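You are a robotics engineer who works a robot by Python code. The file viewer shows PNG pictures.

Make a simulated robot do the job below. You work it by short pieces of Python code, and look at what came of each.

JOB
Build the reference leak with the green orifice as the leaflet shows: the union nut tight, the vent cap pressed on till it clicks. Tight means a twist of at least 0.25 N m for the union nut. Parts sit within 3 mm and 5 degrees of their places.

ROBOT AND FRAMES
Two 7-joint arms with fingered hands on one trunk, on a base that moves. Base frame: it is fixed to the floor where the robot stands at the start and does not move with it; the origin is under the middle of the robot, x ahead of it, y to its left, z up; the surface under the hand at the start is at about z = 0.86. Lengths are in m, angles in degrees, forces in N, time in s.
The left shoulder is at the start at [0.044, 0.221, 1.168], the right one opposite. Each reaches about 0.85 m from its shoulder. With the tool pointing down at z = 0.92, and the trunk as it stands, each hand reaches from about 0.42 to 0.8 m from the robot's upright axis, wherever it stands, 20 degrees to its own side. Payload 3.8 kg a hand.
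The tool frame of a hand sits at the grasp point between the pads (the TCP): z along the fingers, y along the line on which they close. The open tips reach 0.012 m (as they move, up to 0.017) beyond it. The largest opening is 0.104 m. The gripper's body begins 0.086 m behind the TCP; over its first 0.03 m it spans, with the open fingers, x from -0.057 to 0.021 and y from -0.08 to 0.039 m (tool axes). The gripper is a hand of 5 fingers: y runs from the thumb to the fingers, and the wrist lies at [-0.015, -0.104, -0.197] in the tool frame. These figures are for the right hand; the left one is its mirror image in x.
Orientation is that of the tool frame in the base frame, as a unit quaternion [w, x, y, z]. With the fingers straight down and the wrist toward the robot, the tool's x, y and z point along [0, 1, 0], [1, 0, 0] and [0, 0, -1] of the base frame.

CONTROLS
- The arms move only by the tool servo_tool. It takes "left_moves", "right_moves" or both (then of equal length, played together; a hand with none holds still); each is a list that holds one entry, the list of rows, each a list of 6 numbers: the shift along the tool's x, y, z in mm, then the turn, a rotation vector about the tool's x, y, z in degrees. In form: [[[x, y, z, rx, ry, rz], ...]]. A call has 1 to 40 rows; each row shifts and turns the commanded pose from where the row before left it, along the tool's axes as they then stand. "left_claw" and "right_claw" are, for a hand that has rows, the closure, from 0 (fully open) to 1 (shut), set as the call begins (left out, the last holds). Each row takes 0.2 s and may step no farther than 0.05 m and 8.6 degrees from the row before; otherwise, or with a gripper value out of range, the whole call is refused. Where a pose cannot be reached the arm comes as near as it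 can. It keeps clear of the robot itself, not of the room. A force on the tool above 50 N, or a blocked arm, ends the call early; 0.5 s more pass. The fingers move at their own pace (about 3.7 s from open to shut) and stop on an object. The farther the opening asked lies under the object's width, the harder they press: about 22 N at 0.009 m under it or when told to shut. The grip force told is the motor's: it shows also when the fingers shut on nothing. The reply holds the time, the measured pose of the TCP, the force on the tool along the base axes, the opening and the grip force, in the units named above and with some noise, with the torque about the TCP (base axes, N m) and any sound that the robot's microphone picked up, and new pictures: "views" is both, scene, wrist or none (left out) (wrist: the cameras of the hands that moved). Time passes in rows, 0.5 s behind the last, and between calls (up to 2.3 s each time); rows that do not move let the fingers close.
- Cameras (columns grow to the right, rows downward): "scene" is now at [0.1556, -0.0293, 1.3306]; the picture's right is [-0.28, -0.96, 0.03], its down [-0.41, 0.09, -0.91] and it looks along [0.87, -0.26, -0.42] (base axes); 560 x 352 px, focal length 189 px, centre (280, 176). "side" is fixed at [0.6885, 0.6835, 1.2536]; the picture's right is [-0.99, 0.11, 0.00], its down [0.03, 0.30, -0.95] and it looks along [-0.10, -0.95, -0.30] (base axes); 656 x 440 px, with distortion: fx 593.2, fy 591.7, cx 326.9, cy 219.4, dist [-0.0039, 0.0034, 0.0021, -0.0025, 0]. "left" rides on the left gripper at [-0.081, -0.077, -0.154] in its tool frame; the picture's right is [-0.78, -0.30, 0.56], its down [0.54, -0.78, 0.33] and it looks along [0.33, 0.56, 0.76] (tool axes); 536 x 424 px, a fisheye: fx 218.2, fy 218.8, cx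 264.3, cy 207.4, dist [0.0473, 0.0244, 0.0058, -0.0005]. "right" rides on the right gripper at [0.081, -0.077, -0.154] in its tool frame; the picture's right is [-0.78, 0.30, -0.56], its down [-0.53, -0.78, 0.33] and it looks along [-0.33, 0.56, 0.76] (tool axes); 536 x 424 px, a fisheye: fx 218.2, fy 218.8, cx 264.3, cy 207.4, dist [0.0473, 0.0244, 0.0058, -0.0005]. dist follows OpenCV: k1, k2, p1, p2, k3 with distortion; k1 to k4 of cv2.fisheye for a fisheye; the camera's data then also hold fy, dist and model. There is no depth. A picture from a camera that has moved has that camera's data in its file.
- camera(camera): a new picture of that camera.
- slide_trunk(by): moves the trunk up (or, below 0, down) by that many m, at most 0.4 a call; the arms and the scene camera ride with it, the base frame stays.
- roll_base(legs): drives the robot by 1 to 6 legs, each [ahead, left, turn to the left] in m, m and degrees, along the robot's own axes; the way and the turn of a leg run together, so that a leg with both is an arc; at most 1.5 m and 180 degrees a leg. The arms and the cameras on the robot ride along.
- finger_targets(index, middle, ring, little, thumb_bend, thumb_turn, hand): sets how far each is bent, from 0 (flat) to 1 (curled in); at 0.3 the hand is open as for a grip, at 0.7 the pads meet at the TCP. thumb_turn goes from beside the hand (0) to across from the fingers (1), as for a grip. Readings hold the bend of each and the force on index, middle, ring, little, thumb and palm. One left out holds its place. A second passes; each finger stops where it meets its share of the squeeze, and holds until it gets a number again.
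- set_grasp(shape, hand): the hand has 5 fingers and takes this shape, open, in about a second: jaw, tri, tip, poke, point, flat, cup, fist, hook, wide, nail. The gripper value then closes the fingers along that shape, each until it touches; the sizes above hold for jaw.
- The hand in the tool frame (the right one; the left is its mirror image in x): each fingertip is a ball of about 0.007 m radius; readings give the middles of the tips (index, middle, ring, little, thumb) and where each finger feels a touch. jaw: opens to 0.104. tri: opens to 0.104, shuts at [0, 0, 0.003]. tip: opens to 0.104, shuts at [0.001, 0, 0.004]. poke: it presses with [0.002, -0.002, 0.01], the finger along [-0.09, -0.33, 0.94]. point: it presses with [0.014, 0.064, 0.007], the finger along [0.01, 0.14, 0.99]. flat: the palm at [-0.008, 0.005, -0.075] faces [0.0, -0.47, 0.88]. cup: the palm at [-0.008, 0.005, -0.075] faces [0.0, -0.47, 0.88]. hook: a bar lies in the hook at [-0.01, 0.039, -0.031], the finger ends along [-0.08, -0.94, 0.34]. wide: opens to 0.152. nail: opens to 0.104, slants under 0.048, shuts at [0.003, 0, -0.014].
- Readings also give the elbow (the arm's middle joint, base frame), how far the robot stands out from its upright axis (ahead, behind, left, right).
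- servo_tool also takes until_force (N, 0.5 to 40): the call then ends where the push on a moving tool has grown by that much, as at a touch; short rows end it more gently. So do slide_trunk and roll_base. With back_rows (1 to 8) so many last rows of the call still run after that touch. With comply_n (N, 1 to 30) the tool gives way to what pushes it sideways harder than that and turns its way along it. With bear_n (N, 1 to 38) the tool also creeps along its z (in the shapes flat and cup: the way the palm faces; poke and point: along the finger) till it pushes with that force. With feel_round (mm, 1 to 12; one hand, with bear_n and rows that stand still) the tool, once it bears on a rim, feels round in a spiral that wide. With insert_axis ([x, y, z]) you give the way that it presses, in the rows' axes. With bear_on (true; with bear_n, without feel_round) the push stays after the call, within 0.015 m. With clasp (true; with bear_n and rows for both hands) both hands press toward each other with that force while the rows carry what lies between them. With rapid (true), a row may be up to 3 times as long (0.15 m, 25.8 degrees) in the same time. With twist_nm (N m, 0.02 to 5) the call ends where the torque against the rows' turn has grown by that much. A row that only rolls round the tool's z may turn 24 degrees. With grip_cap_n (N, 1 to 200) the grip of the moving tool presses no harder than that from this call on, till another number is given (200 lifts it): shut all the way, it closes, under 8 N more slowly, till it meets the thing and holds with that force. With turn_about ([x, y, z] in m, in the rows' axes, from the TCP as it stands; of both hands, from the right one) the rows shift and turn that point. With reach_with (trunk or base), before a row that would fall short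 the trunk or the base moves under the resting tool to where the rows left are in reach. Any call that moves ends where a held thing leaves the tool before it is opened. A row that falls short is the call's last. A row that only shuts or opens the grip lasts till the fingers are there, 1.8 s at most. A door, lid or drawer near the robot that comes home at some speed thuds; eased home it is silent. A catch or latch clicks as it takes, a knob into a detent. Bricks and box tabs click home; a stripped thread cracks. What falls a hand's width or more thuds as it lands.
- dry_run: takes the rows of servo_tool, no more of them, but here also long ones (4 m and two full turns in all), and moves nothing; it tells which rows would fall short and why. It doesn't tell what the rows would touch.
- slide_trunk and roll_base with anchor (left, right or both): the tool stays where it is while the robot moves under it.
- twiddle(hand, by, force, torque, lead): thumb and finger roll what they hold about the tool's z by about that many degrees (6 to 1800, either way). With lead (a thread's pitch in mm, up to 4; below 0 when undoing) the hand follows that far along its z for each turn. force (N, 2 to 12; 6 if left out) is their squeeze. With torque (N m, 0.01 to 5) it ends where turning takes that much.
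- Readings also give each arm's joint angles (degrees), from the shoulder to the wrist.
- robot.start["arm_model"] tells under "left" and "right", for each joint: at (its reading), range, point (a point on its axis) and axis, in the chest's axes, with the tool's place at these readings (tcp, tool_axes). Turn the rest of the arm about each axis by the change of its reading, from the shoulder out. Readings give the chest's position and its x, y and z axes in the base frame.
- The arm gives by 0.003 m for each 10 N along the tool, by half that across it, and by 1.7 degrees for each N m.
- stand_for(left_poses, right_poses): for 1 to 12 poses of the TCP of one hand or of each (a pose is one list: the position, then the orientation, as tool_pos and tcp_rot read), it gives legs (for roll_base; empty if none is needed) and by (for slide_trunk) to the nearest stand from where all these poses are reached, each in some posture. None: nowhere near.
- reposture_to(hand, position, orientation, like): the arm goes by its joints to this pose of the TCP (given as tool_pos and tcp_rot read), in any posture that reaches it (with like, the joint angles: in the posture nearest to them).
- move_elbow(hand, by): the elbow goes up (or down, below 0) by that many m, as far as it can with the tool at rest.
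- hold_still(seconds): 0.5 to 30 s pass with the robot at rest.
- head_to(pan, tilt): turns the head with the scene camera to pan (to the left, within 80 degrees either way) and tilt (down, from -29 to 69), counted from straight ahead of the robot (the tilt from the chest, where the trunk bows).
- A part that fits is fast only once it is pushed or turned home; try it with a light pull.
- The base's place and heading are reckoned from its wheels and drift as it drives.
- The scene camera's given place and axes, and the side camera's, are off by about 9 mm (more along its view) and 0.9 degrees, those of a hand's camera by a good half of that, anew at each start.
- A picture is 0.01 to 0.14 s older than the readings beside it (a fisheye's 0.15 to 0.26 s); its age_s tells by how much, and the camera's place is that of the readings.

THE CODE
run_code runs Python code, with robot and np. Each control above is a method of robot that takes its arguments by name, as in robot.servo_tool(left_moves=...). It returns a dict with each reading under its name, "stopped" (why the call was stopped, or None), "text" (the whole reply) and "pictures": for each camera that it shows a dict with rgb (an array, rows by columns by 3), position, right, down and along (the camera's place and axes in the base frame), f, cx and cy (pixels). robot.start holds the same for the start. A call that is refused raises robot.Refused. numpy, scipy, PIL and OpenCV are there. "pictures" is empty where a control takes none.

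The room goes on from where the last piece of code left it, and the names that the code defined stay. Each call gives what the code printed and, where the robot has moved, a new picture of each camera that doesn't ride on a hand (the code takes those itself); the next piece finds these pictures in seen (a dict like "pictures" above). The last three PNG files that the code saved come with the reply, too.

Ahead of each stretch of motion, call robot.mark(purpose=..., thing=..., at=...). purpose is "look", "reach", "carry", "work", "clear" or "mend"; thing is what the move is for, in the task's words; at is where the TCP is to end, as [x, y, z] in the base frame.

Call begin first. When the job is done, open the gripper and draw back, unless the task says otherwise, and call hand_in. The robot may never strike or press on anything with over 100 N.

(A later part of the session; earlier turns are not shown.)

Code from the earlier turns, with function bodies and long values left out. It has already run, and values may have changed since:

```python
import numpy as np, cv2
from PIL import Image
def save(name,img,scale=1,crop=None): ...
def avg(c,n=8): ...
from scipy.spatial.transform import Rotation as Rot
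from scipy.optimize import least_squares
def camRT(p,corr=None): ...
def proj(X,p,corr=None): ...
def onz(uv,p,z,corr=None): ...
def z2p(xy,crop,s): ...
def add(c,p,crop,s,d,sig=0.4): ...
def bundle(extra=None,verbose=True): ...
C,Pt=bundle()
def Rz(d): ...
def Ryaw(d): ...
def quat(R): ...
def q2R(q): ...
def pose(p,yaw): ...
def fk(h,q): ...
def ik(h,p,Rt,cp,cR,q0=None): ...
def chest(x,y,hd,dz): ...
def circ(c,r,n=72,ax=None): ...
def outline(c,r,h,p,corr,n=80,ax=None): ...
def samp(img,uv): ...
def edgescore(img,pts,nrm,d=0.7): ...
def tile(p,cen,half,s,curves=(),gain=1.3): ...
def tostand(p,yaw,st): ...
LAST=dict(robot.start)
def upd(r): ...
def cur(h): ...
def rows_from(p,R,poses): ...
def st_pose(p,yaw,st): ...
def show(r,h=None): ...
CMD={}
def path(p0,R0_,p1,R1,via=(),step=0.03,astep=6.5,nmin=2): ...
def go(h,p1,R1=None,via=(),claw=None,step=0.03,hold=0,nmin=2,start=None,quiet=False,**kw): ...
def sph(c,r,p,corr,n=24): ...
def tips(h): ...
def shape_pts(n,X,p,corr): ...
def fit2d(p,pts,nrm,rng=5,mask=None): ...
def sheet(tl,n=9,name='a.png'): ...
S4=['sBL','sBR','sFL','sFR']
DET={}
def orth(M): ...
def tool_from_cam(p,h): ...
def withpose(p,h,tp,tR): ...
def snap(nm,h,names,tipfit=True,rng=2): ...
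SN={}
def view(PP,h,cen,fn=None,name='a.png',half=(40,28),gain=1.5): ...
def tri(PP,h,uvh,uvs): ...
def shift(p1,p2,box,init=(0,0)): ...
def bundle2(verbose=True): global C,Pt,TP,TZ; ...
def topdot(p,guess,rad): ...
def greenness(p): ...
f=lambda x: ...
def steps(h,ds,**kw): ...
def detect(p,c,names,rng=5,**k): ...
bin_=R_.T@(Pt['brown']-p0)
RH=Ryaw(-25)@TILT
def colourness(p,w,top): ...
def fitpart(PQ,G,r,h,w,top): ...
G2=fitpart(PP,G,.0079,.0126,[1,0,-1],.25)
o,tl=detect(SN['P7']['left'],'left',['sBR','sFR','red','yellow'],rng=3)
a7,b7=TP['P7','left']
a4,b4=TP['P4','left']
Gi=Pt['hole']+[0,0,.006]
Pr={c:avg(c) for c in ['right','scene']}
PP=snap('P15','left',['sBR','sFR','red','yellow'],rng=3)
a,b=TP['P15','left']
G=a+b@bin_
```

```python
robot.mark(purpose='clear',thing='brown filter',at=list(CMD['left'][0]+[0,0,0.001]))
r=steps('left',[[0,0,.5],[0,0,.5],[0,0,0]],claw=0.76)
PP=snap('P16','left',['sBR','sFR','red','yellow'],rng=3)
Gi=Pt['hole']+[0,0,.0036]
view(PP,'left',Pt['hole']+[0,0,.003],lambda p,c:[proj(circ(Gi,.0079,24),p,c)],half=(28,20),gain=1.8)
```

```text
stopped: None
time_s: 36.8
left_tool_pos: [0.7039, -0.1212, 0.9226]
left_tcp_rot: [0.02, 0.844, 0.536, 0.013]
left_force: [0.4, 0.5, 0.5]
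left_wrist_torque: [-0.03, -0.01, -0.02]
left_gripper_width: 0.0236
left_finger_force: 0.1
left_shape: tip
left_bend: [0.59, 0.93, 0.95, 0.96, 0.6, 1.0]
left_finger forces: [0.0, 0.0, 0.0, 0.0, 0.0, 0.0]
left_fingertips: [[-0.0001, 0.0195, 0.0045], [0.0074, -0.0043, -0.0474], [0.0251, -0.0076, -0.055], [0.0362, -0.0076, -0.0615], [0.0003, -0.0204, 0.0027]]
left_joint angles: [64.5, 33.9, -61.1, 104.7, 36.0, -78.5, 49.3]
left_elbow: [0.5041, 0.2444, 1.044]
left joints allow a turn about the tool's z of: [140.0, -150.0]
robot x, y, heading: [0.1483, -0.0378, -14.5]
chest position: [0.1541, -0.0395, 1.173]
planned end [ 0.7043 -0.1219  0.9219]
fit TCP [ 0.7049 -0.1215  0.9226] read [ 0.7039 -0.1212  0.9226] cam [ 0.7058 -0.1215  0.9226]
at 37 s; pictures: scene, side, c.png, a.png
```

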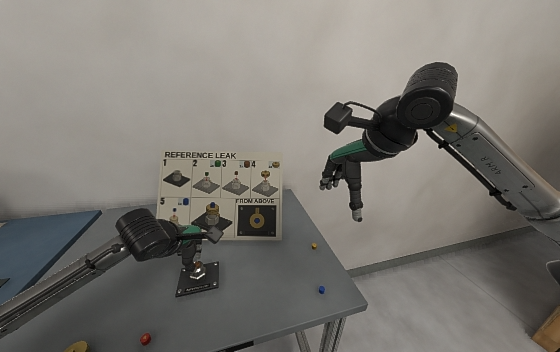

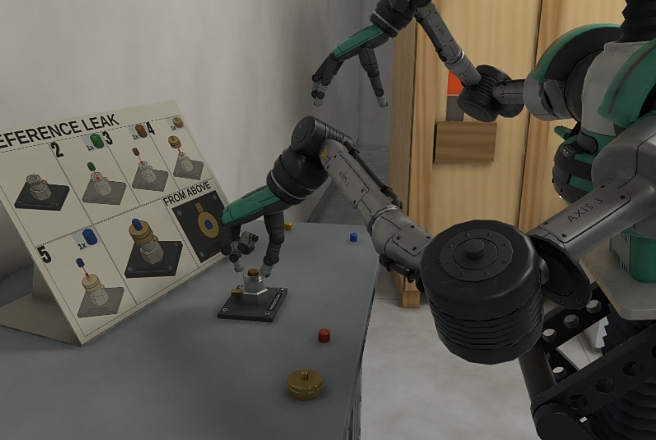

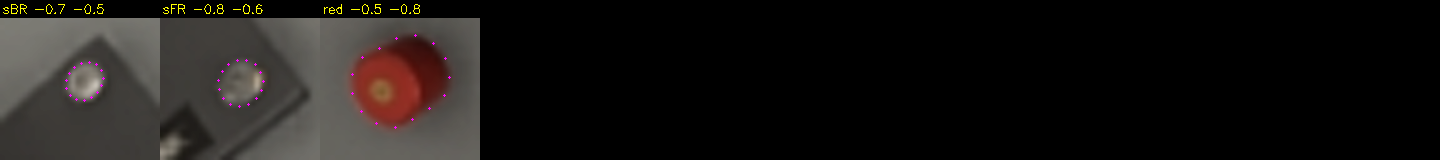

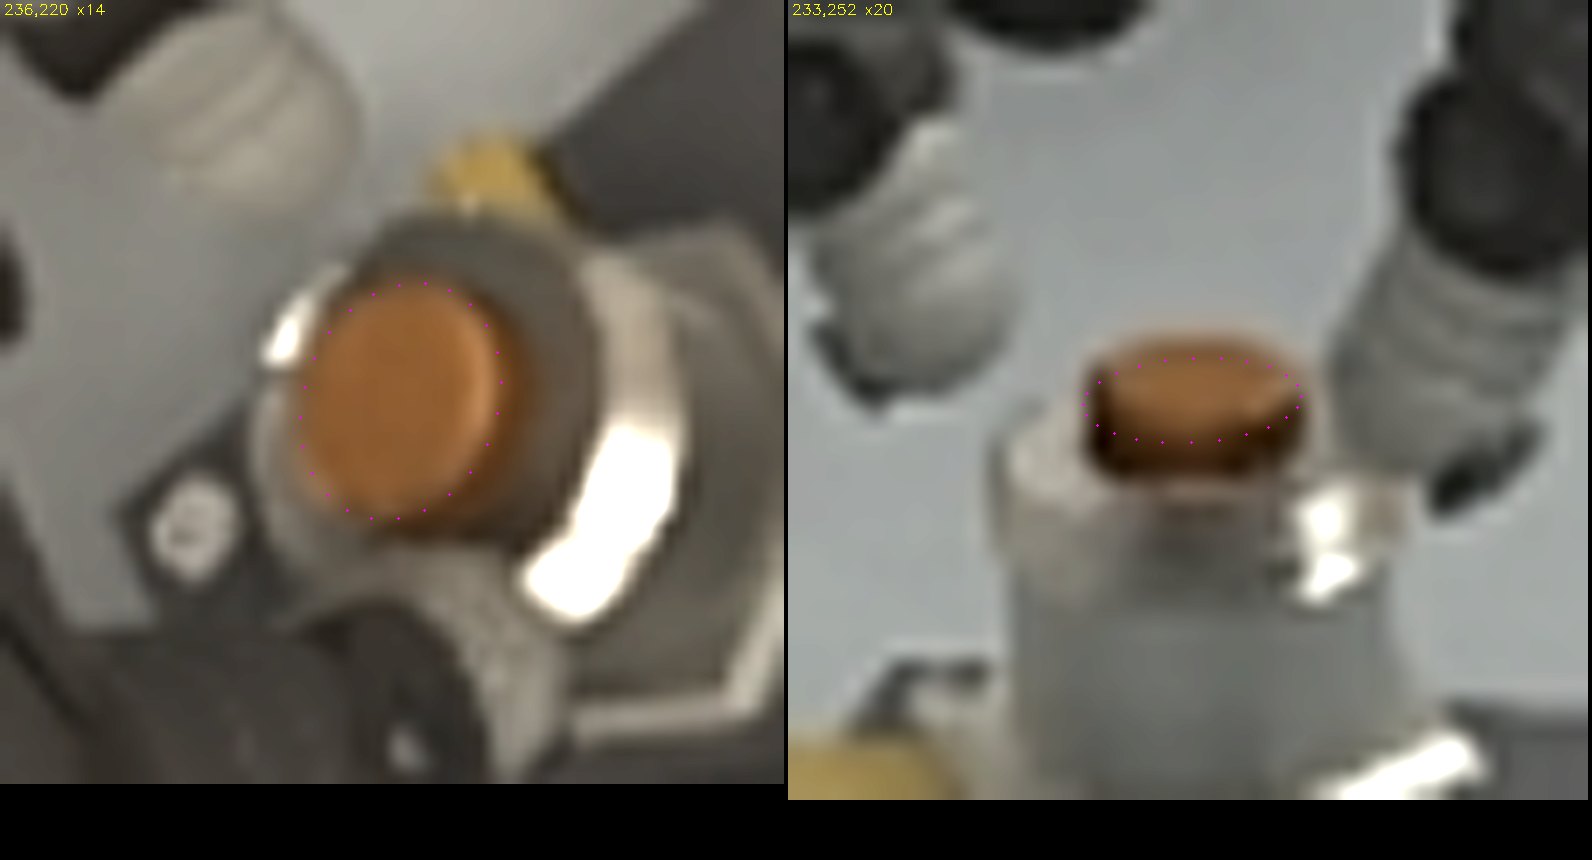

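```python
p0=TP['P16','left'][0].copy(); CMD['left']=(p0,RH)
RN=Ryaw(-25); tgt=np.r_[Pt['nut'][:2],TZ+0.052]
robot.mark(purpose='reach',thing='union nut',at=[tgt[0],tgt[1],TZ+0.014])
r=go('left',tgt,RN,via=[p0+[0,0,0.05],tgt+[0,0,0.045]],claw=0.5,quiet=True)
r=robot.set_grasp(shape='tri',hand='left'); show(r,'left')
PP=snap('P17','left',['nut','red','sFL','sFR','sBL'],rng=3)
a,b=TP['P17','left']; ft=np.array(LAST['left_fingertips']); print('nut in tool',b.T@(Pt['nut']-a)*1000)
view(PP,'left',Pt['nut']+[0,0,.02],lambda p,c:[sph(a+b@ft[0],.0066,p,c),sph(a+b@ft[1],.0066,p,c),sph(a+b@ft[4],.0073,p,c),outline(Pt['nut'],.0198,.0157,p,c,50)[0]],half=(80,80))
```

```text
target [0.6448 0.105  0.912 ] err mm [ 1.1445  0.8644 -1.6293] rot err [-0.3516 -0.0881  0.1631]
stopped: None
time_s: 40.6
left_tool_pos: [0.6458, 0.1059, 0.9106]
left_tcp_rot: [0.003, 0.844, 0.536, 0.001]
left_force: [-0.3, -0.6, 0.6]
left_wrist_torque: [-0.04, -0.04, 0.02]
left_gripper_width: 0.0958
left_finger_force: 0.1
left_shape: tri
left_bend: [0.31, 0.35, 0.95, 0.96, 0.33, 0.98]
left_finger forces: [0.0, 0.1, 0.0, 0.1, 0.0, 0.0]
left_fingertips: [[-0.0087, 0.0574, 0.0034], [0.0089, 0.0526, 0.0051], [0.0251, -0.0076, -0.055], [0.0362, -0.0076, -0.0615], [0.0003, -0.0589, 0.0026]]
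left_joint angles: [45.5, 84.5, -48.9, 130.9, 55.5, -55.6, 43.3]
left_elbow: [0.3658, 0.4327, 1.1406]
robot x, y, heading: [0.1483, -0.0378, -14.5]
chest position: [0.1549, -0.0394, 1.1715]
fit TCP [0.6457 0.104  0.9109] read [0.6458 0.1059 0.9106] cam [0.6461 0.1031 0.9111]
nut in tool [ 0.3805 -1.4661 43.1673]
at 43 s; pictures: scene, side, c.png, a.png
```

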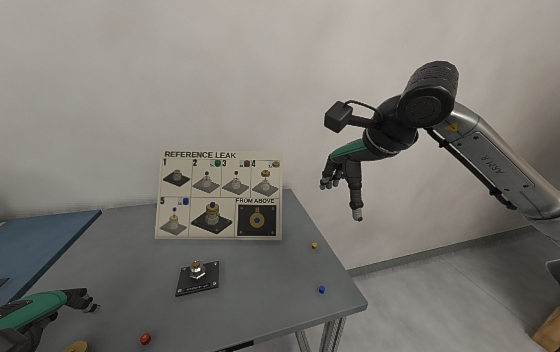

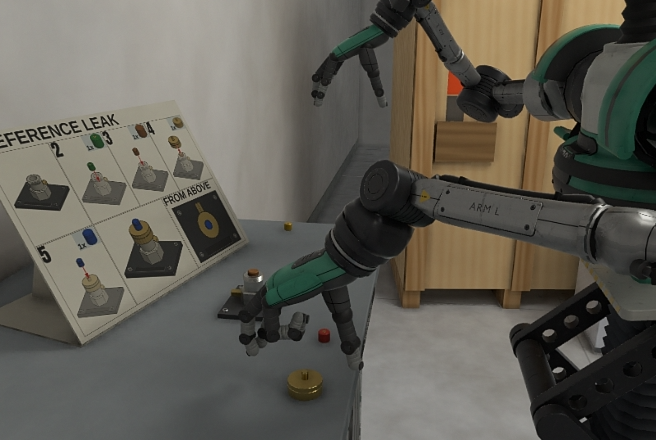

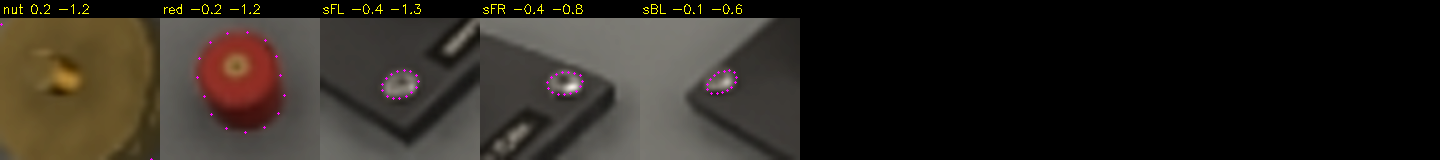

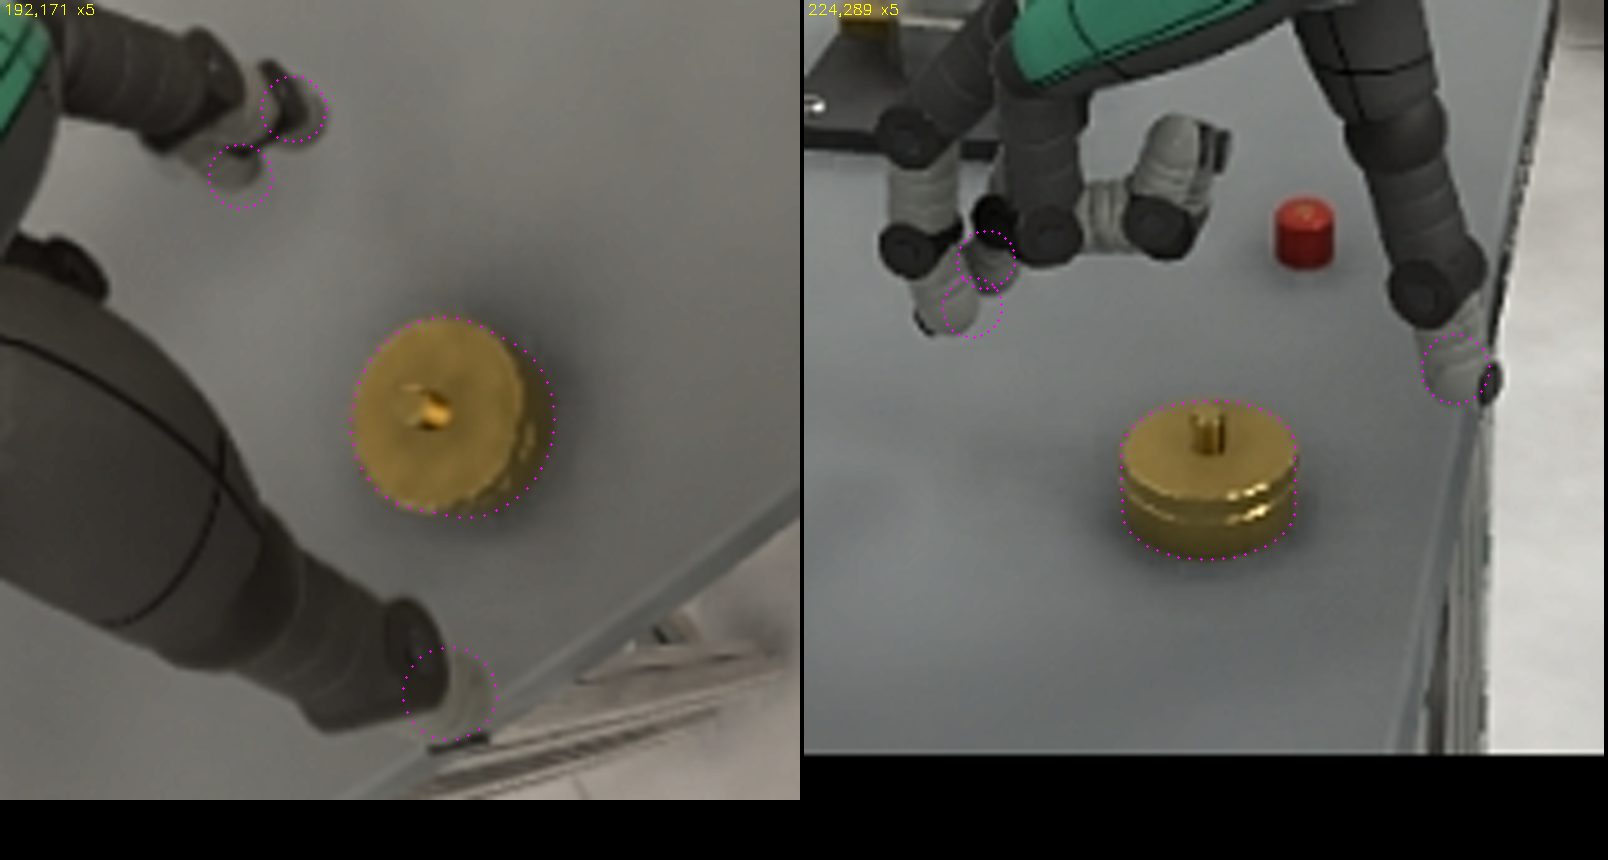

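```python
CMD['left']=(a.copy(),RN); tgt=np.r_[Pt['nut'][:2],TZ+0.0148]
robot.mark(purpose='reach',thing='union nut',at=list(tgt))
r=go('left',tgt,RN@Rot.from_euler('x',0.25,degrees=True).as_matrix(),step=0.007,claw=0.5,quiet=True); CMD['left']=(tgt,RN)
print(LAST['left_force'],LAST['left_fingertips'],LAST['left_gripper_width'])
r=steps('left',[[0,0,0]]*4,claw=1.0,grip_cap_n=16)
PP=snap('P18','left',['red','sFL','sFR','sBL'],rng=3)
a,b=TP['P18','left']; ft=np.array(LAST['left_fingertips']); print('nut in tool',b.T@(Pt['nut']-a)*1000)
N=fitpart(PP,Pt['nut'],.0198,.0157,[.5,.5,-1],.22); print('moved',(N-Pt['nut'])*1000,'in tool',b.T@(N-a)*1000)
view(PP,'left',Pt['nut'],lambda p,c:[outline(N,.0198,.0157,p,c,50)[0]],half=(50,40))
Hh=Pt['hole']
for y0 in [20,45]:
    L=[(Hh+[0,0,.04],Ryaw(y0)),(Hh+[0,0,.01],Ryaw(y0))]+[(Hh+[0,0,.008],Ryaw(y)) for y in range(y0-20,-181,-20)]
    print(robot.dry_run(left_moves=[rows_from(*CMD['left'],L)])['text'])
```

```text
target [0.6447 0.1048 0.8751] err mm [-0.2371  1.2982 -0.2247] rot err [-0.1884 -0.0963  0.1633]
[-0.2, -0.3, -0.8] [[-0.0098, 0.0328, 0.0041], [0.0083, 0.0333, 0.0041], [0.0251, -0.0076, -0.055], [0.0368, -0.0082, -0.0627], [0.0007, -0.0342, 0.0029]] 0.0512
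stopped: None
time_s: 47.4
left_tool_pos: [0.6446, 0.1061, 0.8748]
left_tcp_rot: [0.0, 0.844, 0.536, -0.001]
left_force: [-0.3, -0.3, -0.8]
left_mean force: [0.03, -0.04, 0.17]
left_wrist_torque: [-0.02, 0.03, -0.03]
left_gripper_width: 0.0306
left_finger_force: 16.2
left_shape: tri
left_bend: [0.58, 0.59, 1.0, 1.0, 0.57, 1.0]
left_finger forces: [8.2, 7.6, 0.0, 0.0, 15.3, 0.1]
left_fingertips: [[-0.0092, 0.0232, 0.0045], [0.0088, 0.0202, 0.0047], [0.0244, -0.0069, -0.0628], [0.0365, -0.0084, -0.0685], [-0.0003, -0.0248, 0.0038]]
left_touch: [[-0.0084, 0.0175, 0.005], [0.0073, 0.0172, 0.0045], -, -, [-0.0005, -0.0196, 0.0036]]
left_joint angles: [41.9, 82.8, -51.5, 129.1, 49.6, -52.4, 45.1]
left_elbow: [0.3695, 0.4303, 1.1293]
left joints allow a turn about the tool's z of: [210.0, -130.0]
robot x, y, heading: [0.1483, -0.0378, -14.5]
chest position: [0.155, -0.0394, 1.1715]
planned end [0.6447 0.1048 0.8751]
fit TCP [0.6442 0.105  0.8742] read [0.6446 0.1061 0.8748] cam [0.644  0.1054 0.8743]
nut in tool [0.3792 0.5236 6.6358]
moved [-1.3239  0.0098 -0.2088] in tool [-0.1742 -0.6783  6.8487]
left hand would fall short: row 12 (row 12: joint 6 at its end (1 is at the shoulder); short by 0.002 m and 14.0 degrees; the last pose is in reach with the trunk moved by -0.05 m; with reach_with the robot looks for a place from which the rows are in reach)
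left fingertips at the last pose, as now bent (base frame): [[0.68, -0.11, 0.914], [0.682, -0.128, 0.914], [0.71, -0.144, 0.98], [0.711, -0.155, 0.986], [0.728, -0.119, 0.914]]
left hand would fall short: row 13 (row 13: the arm is stretched; short by 0.001 m and 10.0 degrees; the last pose is in reach with the trunk moved by -0.05 m; with reach_with the robot looks for a place from which the rows are in reach)
left fingertips at the last pose, as now bent (base frame): [[0.679, -0.112, 0.914], [0.683, -0.13, 0.914], [0.712, -0.143, 0.98], [0.714, -0.154, 0.986], [0.728, -0.117, 0.914]]
at 47 s; pictures: scene, side, c.png, a.png
```

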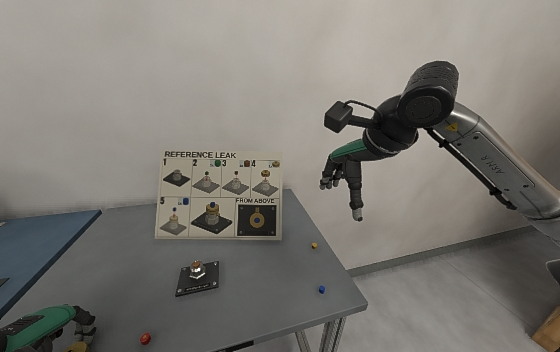

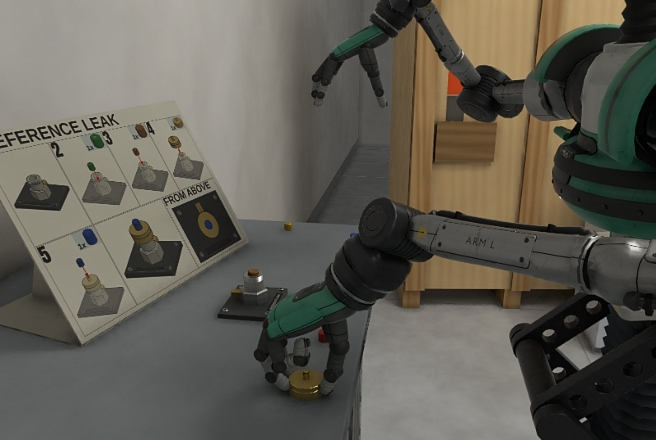

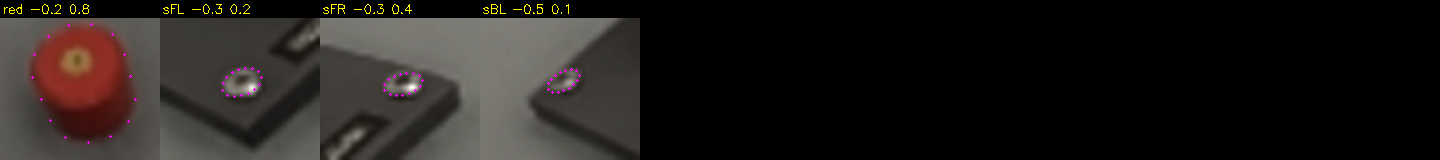

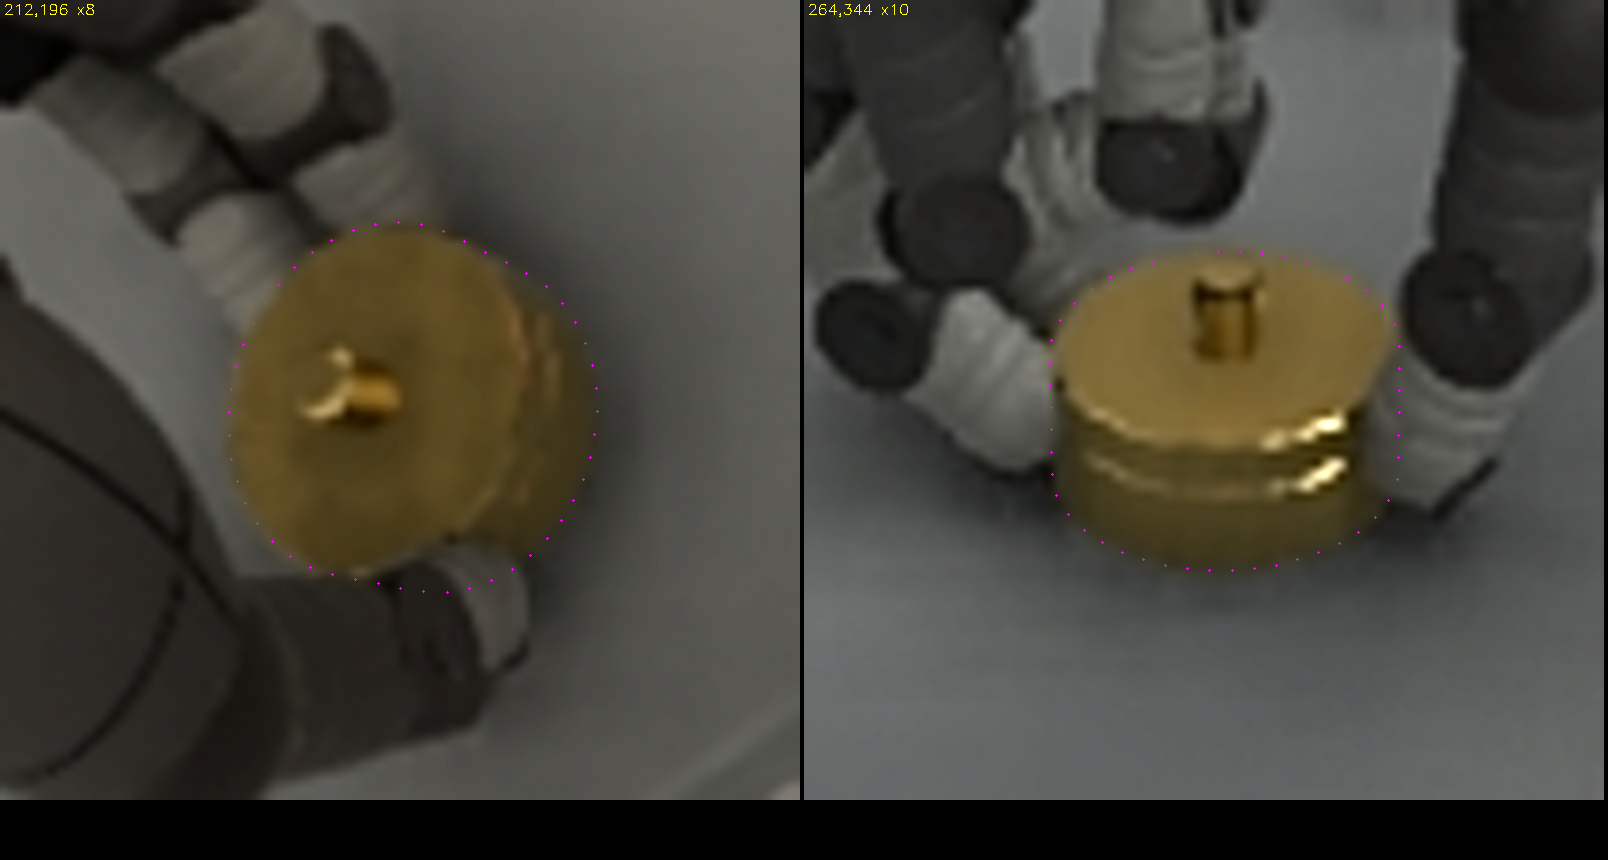

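```python
nin=b.T@(N-a); nax=b.T@np.array([0,0,1.]); p0=a.copy(); CMD['left']=(p0,RN)
R45=Ryaw(45); tgt=Pt['hole']+[0,0,.00785+.009]-R45@nin
robot.mark(purpose='carry',thing='union nut',at=list(tgt))
r=go('left',tgt,R45,via=[p0+[0,0,0.09],tgt+[0,0,0.035]],step=0.022,hold=3)
def snap2(nm,h,names,rng=3,drop=2.2):
    PP={c:avg(c) for c in [h,'side']}; SN[nm]=PP
    o,tl=detect(PP[h],h,names,rng=rng)
    if tl: sheet(tl,name='c.png')
    return PP,o
def localpose(p,h,o,rd=None):
    a0,b0=tool_from_cam(p,h)
    if rd is not None: a0=(2*a0+rd)/3
    def f(x):
        q=withpose(p,h,a0+x[:3],Rot.from_rotvec(x[3:]).as_matrix()@b0)
        return np.concatenate([x[:3]/.0008,x[3:]/np.radians(.1)]+[(proj(Pt[n],q,C[h])[0]-uv)/.3 for n,uv in o.items()])
    s=least_squares(f,np.zeros(6),x_scale=.01,loss='cauchy',f_scale=1.5); print('landmark res',dict(zip(o,np.round(s.fun[6:].reshape(-1,2)*.3,1).tolist())))
    return a0+s.x[:3],Rot.from_rotvec(s.x[3:]).as_matrix()@b0
PP,o=snap2('P19','left',S4+['red','yellow','blue'])
a,b=localpose(PP['left'],'left',o,cur('left')[0]); PP['left']=withpose(PP['left'],'left',a,b)
G=a+b@nin; N=fitpart(PP,G,.0198,.0157,[.5,.5,-1],.22); print('TCP',a,'kin',(G-Pt['hole'])*1000,'edge',(N-Pt['hole'])*1000)
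view(PP,'left',G-[0,0,.008],lambda p,c:[outline(N,.0198,.0157,p,c,50)[0],proj(circ(Pt['hole'],.0148,36),p,c)],half=(50,32))
save('b.png',PP['left']['rgb'],2)
```

```text
stopped: None
time_s: 51.7
left_tool_pos: [0.704, -0.118, 0.9328]
left_tcp_rot: [0.001, 0.384, 0.923, 0.0]
left_force: [1.0, 0.4, -0.6]
left_mean force: [0.0, 0.01, -1.05]
left_wrist_torque: [-0.02, 0.03, 0.01]
left_gripper_width: 0.0302
left_finger_force: 15.5
left_shape: tri
left_bend: [0.58, 0.59, 1.0, 1.0, 0.57, 1.0]
left_finger forces: [7.9, 7.3, 0.0, 0.0, 15.3, 0.0]
left_fingertips: [[-0.0092, 0.0232, 0.0045], [0.0088, 0.0202, 0.0047], [0.0251, -0.0042, -0.0661], [0.0374, -0.0055, -0.0709], [-0.0003, -0.0248, 0.0038]]
left_touch: [[-0.0081, 0.0185, 0.0034], [0.0069, 0.0164, 0.0042], -, -, [0.0003, -0.0204, 0.003]]
left_joint angles: [83.0, 14.5, -78.5, 82.1, 42.4, -115.0, 115.7]
left_elbow: [0.5349, 0.1359, 1.1064]
left joints allow a turn about the tool's z of: [210.0, -70.0]
robot x, y, heading: [0.1483, -0.0378, -14.5]
chest position: [0.1551, -0.0402, 1.1717]
target [ 0.7045 -0.1203  0.9334] err mm [-0.4732  2.2988 -0.6467] rot err [-0.0439 -0.1059  0.178 ]
landmark res {'sBL': [-0.0, 0.5], 'sBR': [0.0, -0.6], 'sFL': [12.0, -3.7], 'sFR': [-0.1, 0.0], 'red': [0.1, -0.0]}
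TCP [ 0.7051 -0.118   0.9338] kin [ 0.6227  2.3139 17.2239] edge [ 0.5364  1.9723 17.329 ]
at 52 s; pictures: scene, side, c.png, a.png, b.png
```

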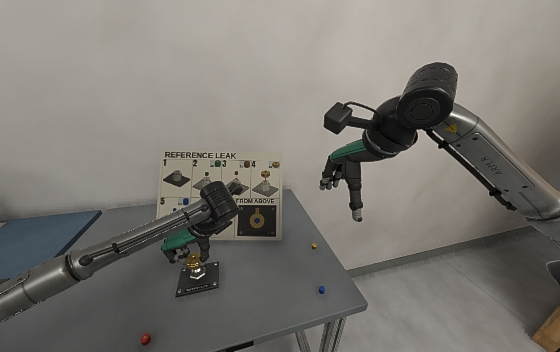

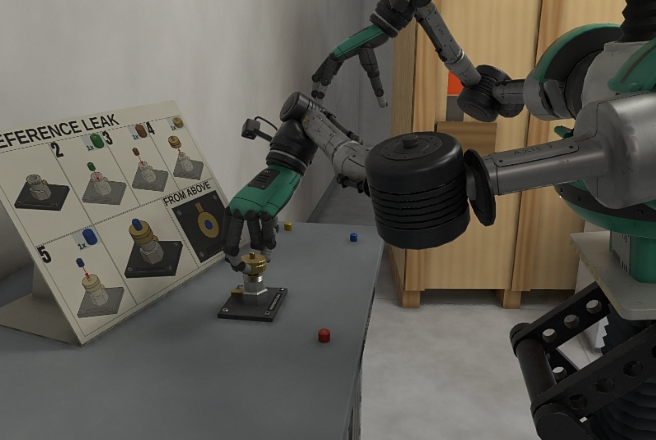

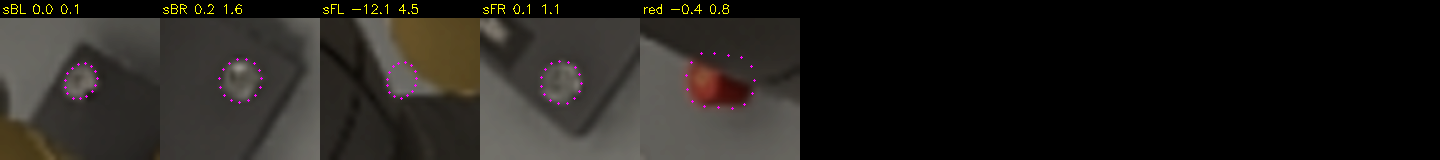

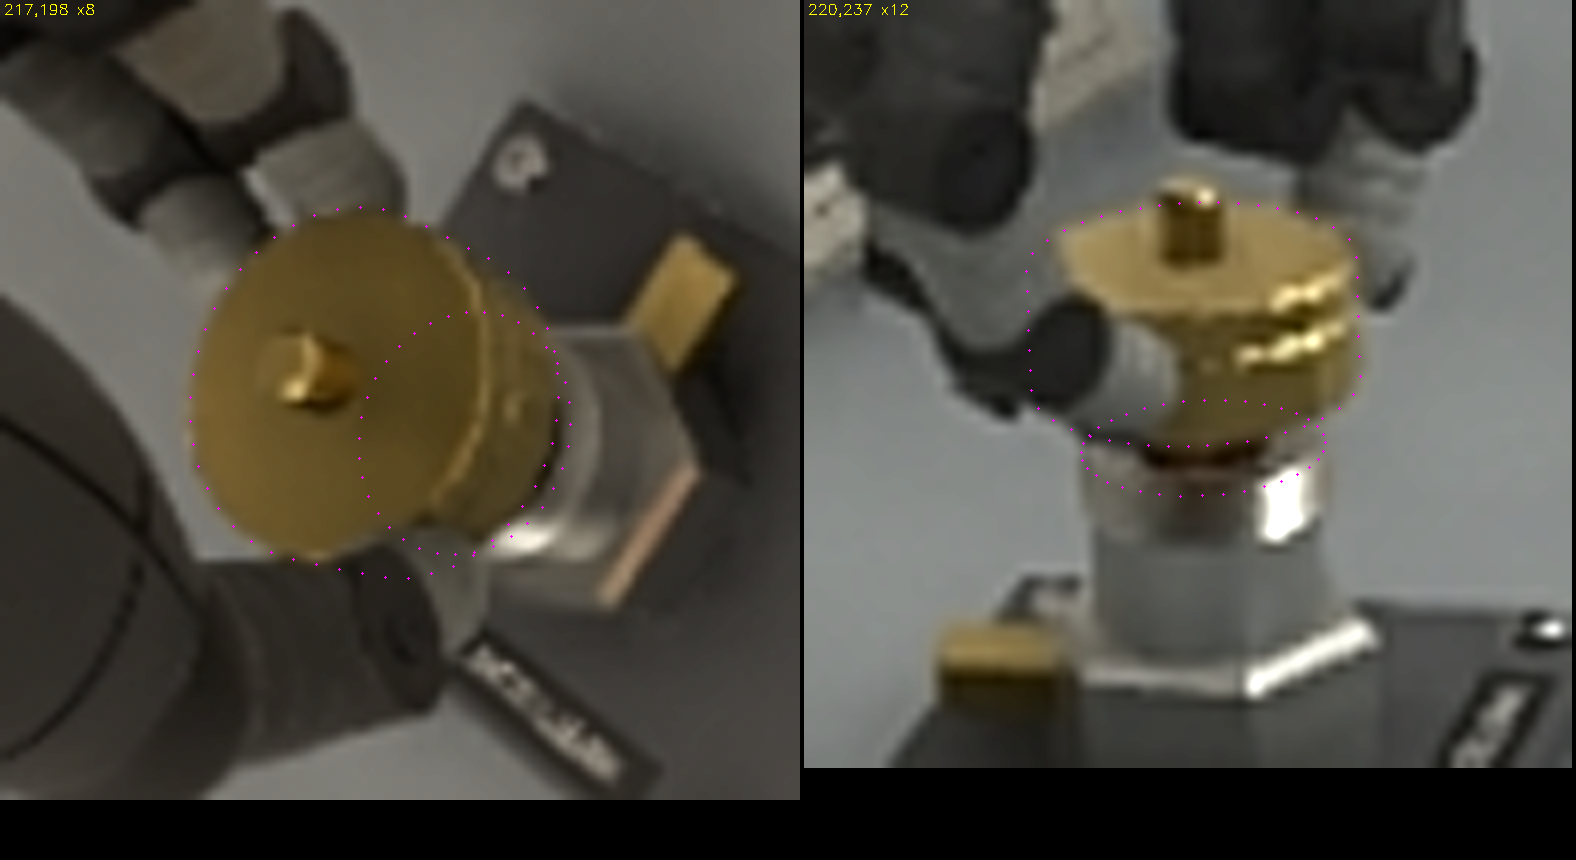

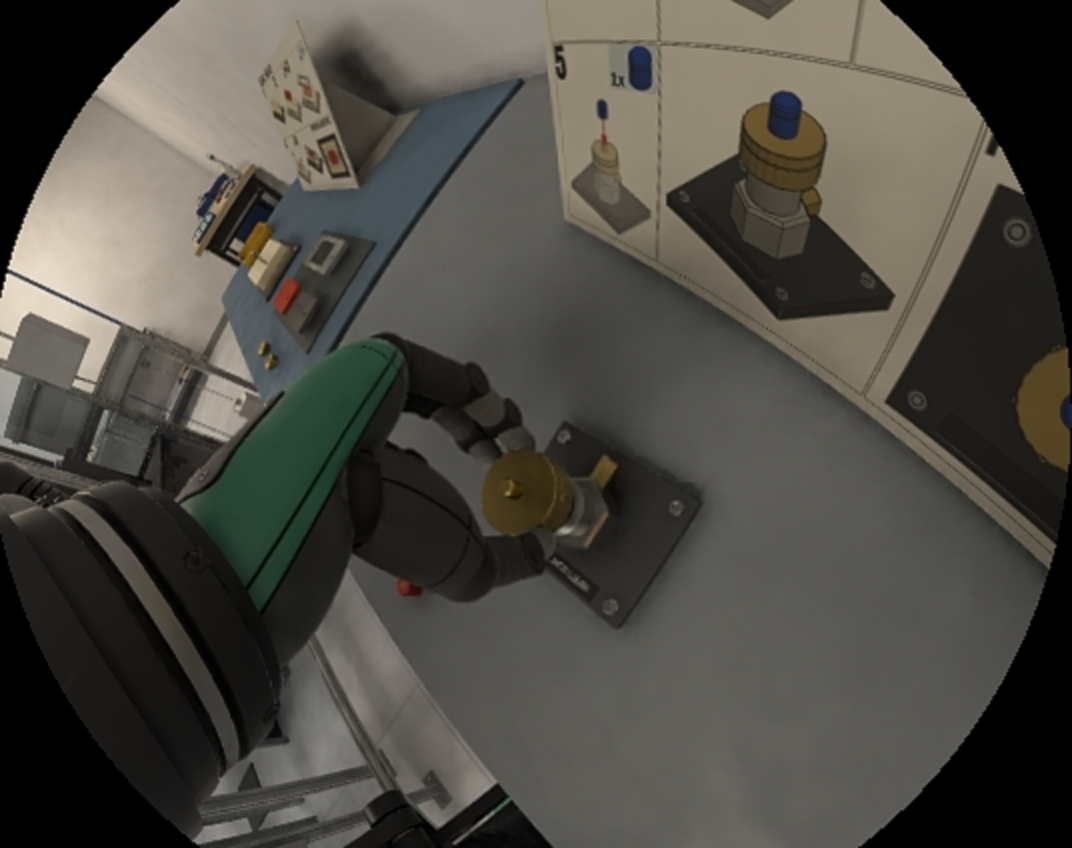

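```python
r=steps('left',[[-.4,-1.1,-3],[-.2,-.6,-3],[0,0,-1.5],[0,0,0],[0,0,0]])
def nutlook(nm,names,half=(50,32)):
    global PP,a,b,N
    PP,o=snap2(nm,'left',names)
    a,b=localpose(PP['left'],'left',o,cur('left')[0]); PP['left']=withpose(PP['left'],'left',a,b)
    G=a+b@nin; N=fitpart(PP,G,.0198,.0157,[.5,.5,-1],.22); print('TCP',a,'kin',(G-Pt['hole'])*1000,'edge',(N-Pt['hole'])*1000,'in tool',b.T@(N-a)*1000)
    view(PP,'left',G-[0,0,.008],lambda p,c:[outline(N,.0198,.0157,p,c,50)[0]]+[proj(Pt[n],p,c) for n in S4],half=half)
nutlook('P20',['sBL','sBR','sFR'])
```

```text
stopped: None
time_s: 53.0
left_tool_pos: [0.704, -0.1193, 0.9258]
left_tcp_rot: [0.001, 0.384, 0.923, 0.0]
left_force: [-0.2, 0.0, -1.2]
left_mean force: [0.11, -0.21, -1.23]
left_wrist_torque: [0.01, 0.01, -0.01]
left_gripper_width: 0.0302
left_finger_force: 16.4
left_shape: tri
left_bend: [0.58, 0.59, 1.0, 1.0, 0.57, 1.0]
left_finger forces: [8.0, 7.4, 0.1, 0.0, 15.3, 0.0]
left_fingertips: [[-0.0092, 0.0232, 0.0045], [0.0088, 0.0202, 0.0047], [0.0251, -0.0042, -0.0661], [0.0374, -0.0055, -0.0709], [-0.0003, -0.0248, 0.0038]]
left_touch: [[-0.0085, 0.0183, 0.0046], [0.0068, 0.0171, 0.004], -, -, [0.0003, -0.0194, 0.002]]
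left_joint angles: [85.8, 14.6, -83.5, 81.4, 46.8, -112.1, 118.4]
left_elbow: [0.5365, 0.1351, 1.1136]
left joints allow a turn about the tool's z of: [210.0, -70.0]
robot x, y, heading: [0.1483, -0.0378, -14.5]
chest position: [0.1551, -0.0402, 1.1722]
planned end [ 0.7039 -0.122   0.9259]
landmark res {'sBL': [-0.1, 0.3], 'sBR': [-0.0, -0.4], 'sFR': [0.1, 0.0]}
TCP [ 0.7048 -0.1202  0.9262] kin [0.3558 0.1386 9.5652] edge [ 0.2795 -0.0635  9.7859] in tool [-0.2643 -0.8743  6.6277]
at 53 s; pictures: scene, side, c.png, a.png
```

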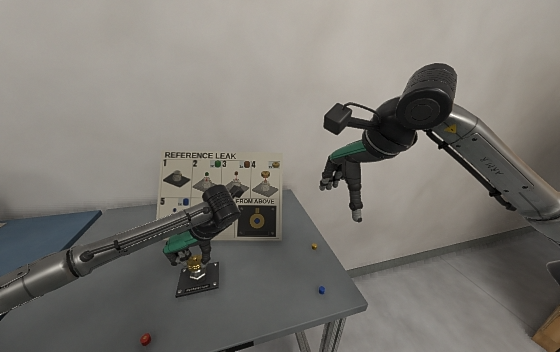

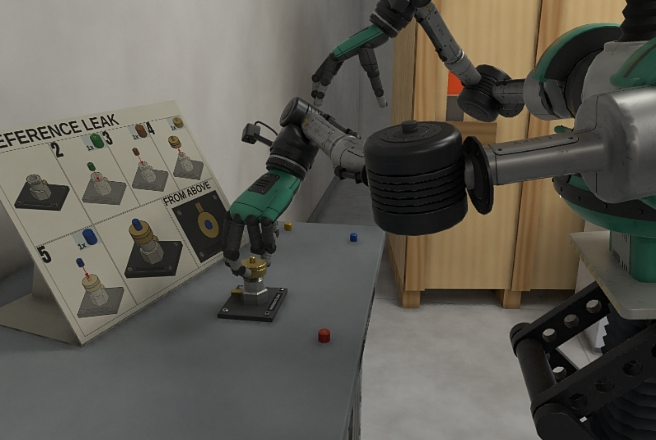

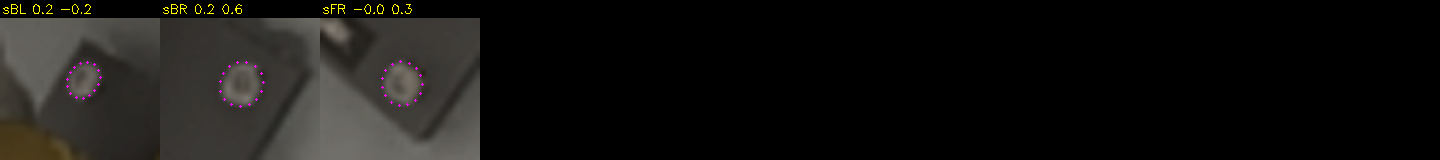

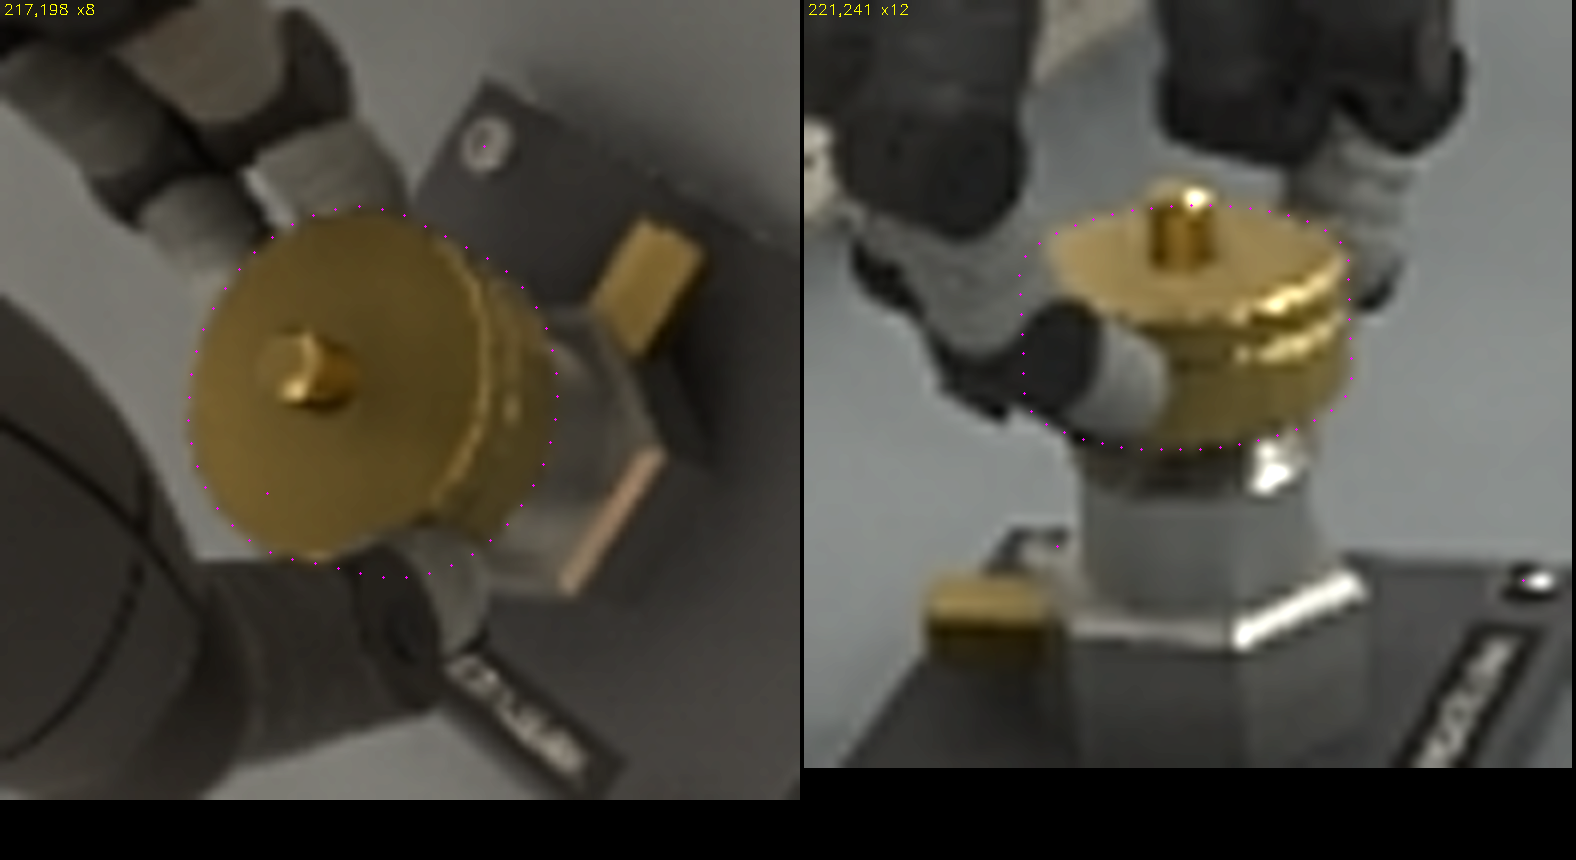

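```python
CMD['left']=(a.copy(),R45)
r=steps('left',[[-.3,0,-1]]+[[0,0,-.8]]*13,until_force=3)
nutlook('P21',['sBL','sBR','sFR'])
```

```text
stopped: stopped in row 6 (left hand): the force on the tool changed by as much as was asked; the commanded pose now lies on the row's line, as far along as the tool got
time_s: 54.7
left_tool_pos: [0.7038, -0.1193, 0.9242]
left_tcp_rot: [0.001, 0.384, 0.923, 0.0]
left_force: [1.1, 1.2, -0.5]
left_wrist_torque: [0.0, -0.06, 0.02]
left_gripper_width: 0.03
left_finger_force: 16.4
left_shape: tri
left_bend: [0.58, 0.59, 1.0, 1.0, 0.57, 1.0]
left_finger forces: [8.3, 7.5, 0.0, 0.0, 15.3, 0.1]
left_fingertips: [[-0.0082, 0.0226, 0.0033], [0.0088, 0.0202, 0.0047], [0.0251, -0.0042, -0.0661], [0.0374, -0.0055, -0.0709], [-0.0003, -0.0248, 0.0038]]
left_touch: [[-0.0082, 0.018, 0.0044], [0.0072, 0.0167, 0.0039], -, -, [-0.0008, -0.0198, 0.0028]]
left_joint angles: [90.7, 14.9, -89.8, 81.4, 53.2, -108.8, 121.5]
left_elbow: [0.5382, 0.1382, 1.1362]
left joints allow a turn about the tool's z of: [210.0, -70.0]
robot x, y, heading: [0.1483, -0.0378, -14.5]
chest position: [0.155, -0.0401, 1.1715]
stopped in row 6 (left hand): the force on the tool changed by as much as was asked; the commanded pose now lies on the row's line, as far along as the tool got
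planned end [ 0.7045 -0.1202  0.9148]
landmark res {'sBL': [0.1, 0.3], 'sBR': [-0.1, -0.2], 'sFR': [-0.0, -0.1]}
TCP [ 0.7042 -0.1198  0.924 ] kin [-0.2096  0.5025  7.3887] edge [-0.184   0.0288  7.9762] in tool [-0.5303 -0.9931  6.262 ]
at 55 s; pictures: scene, side, c.png, a.png
```

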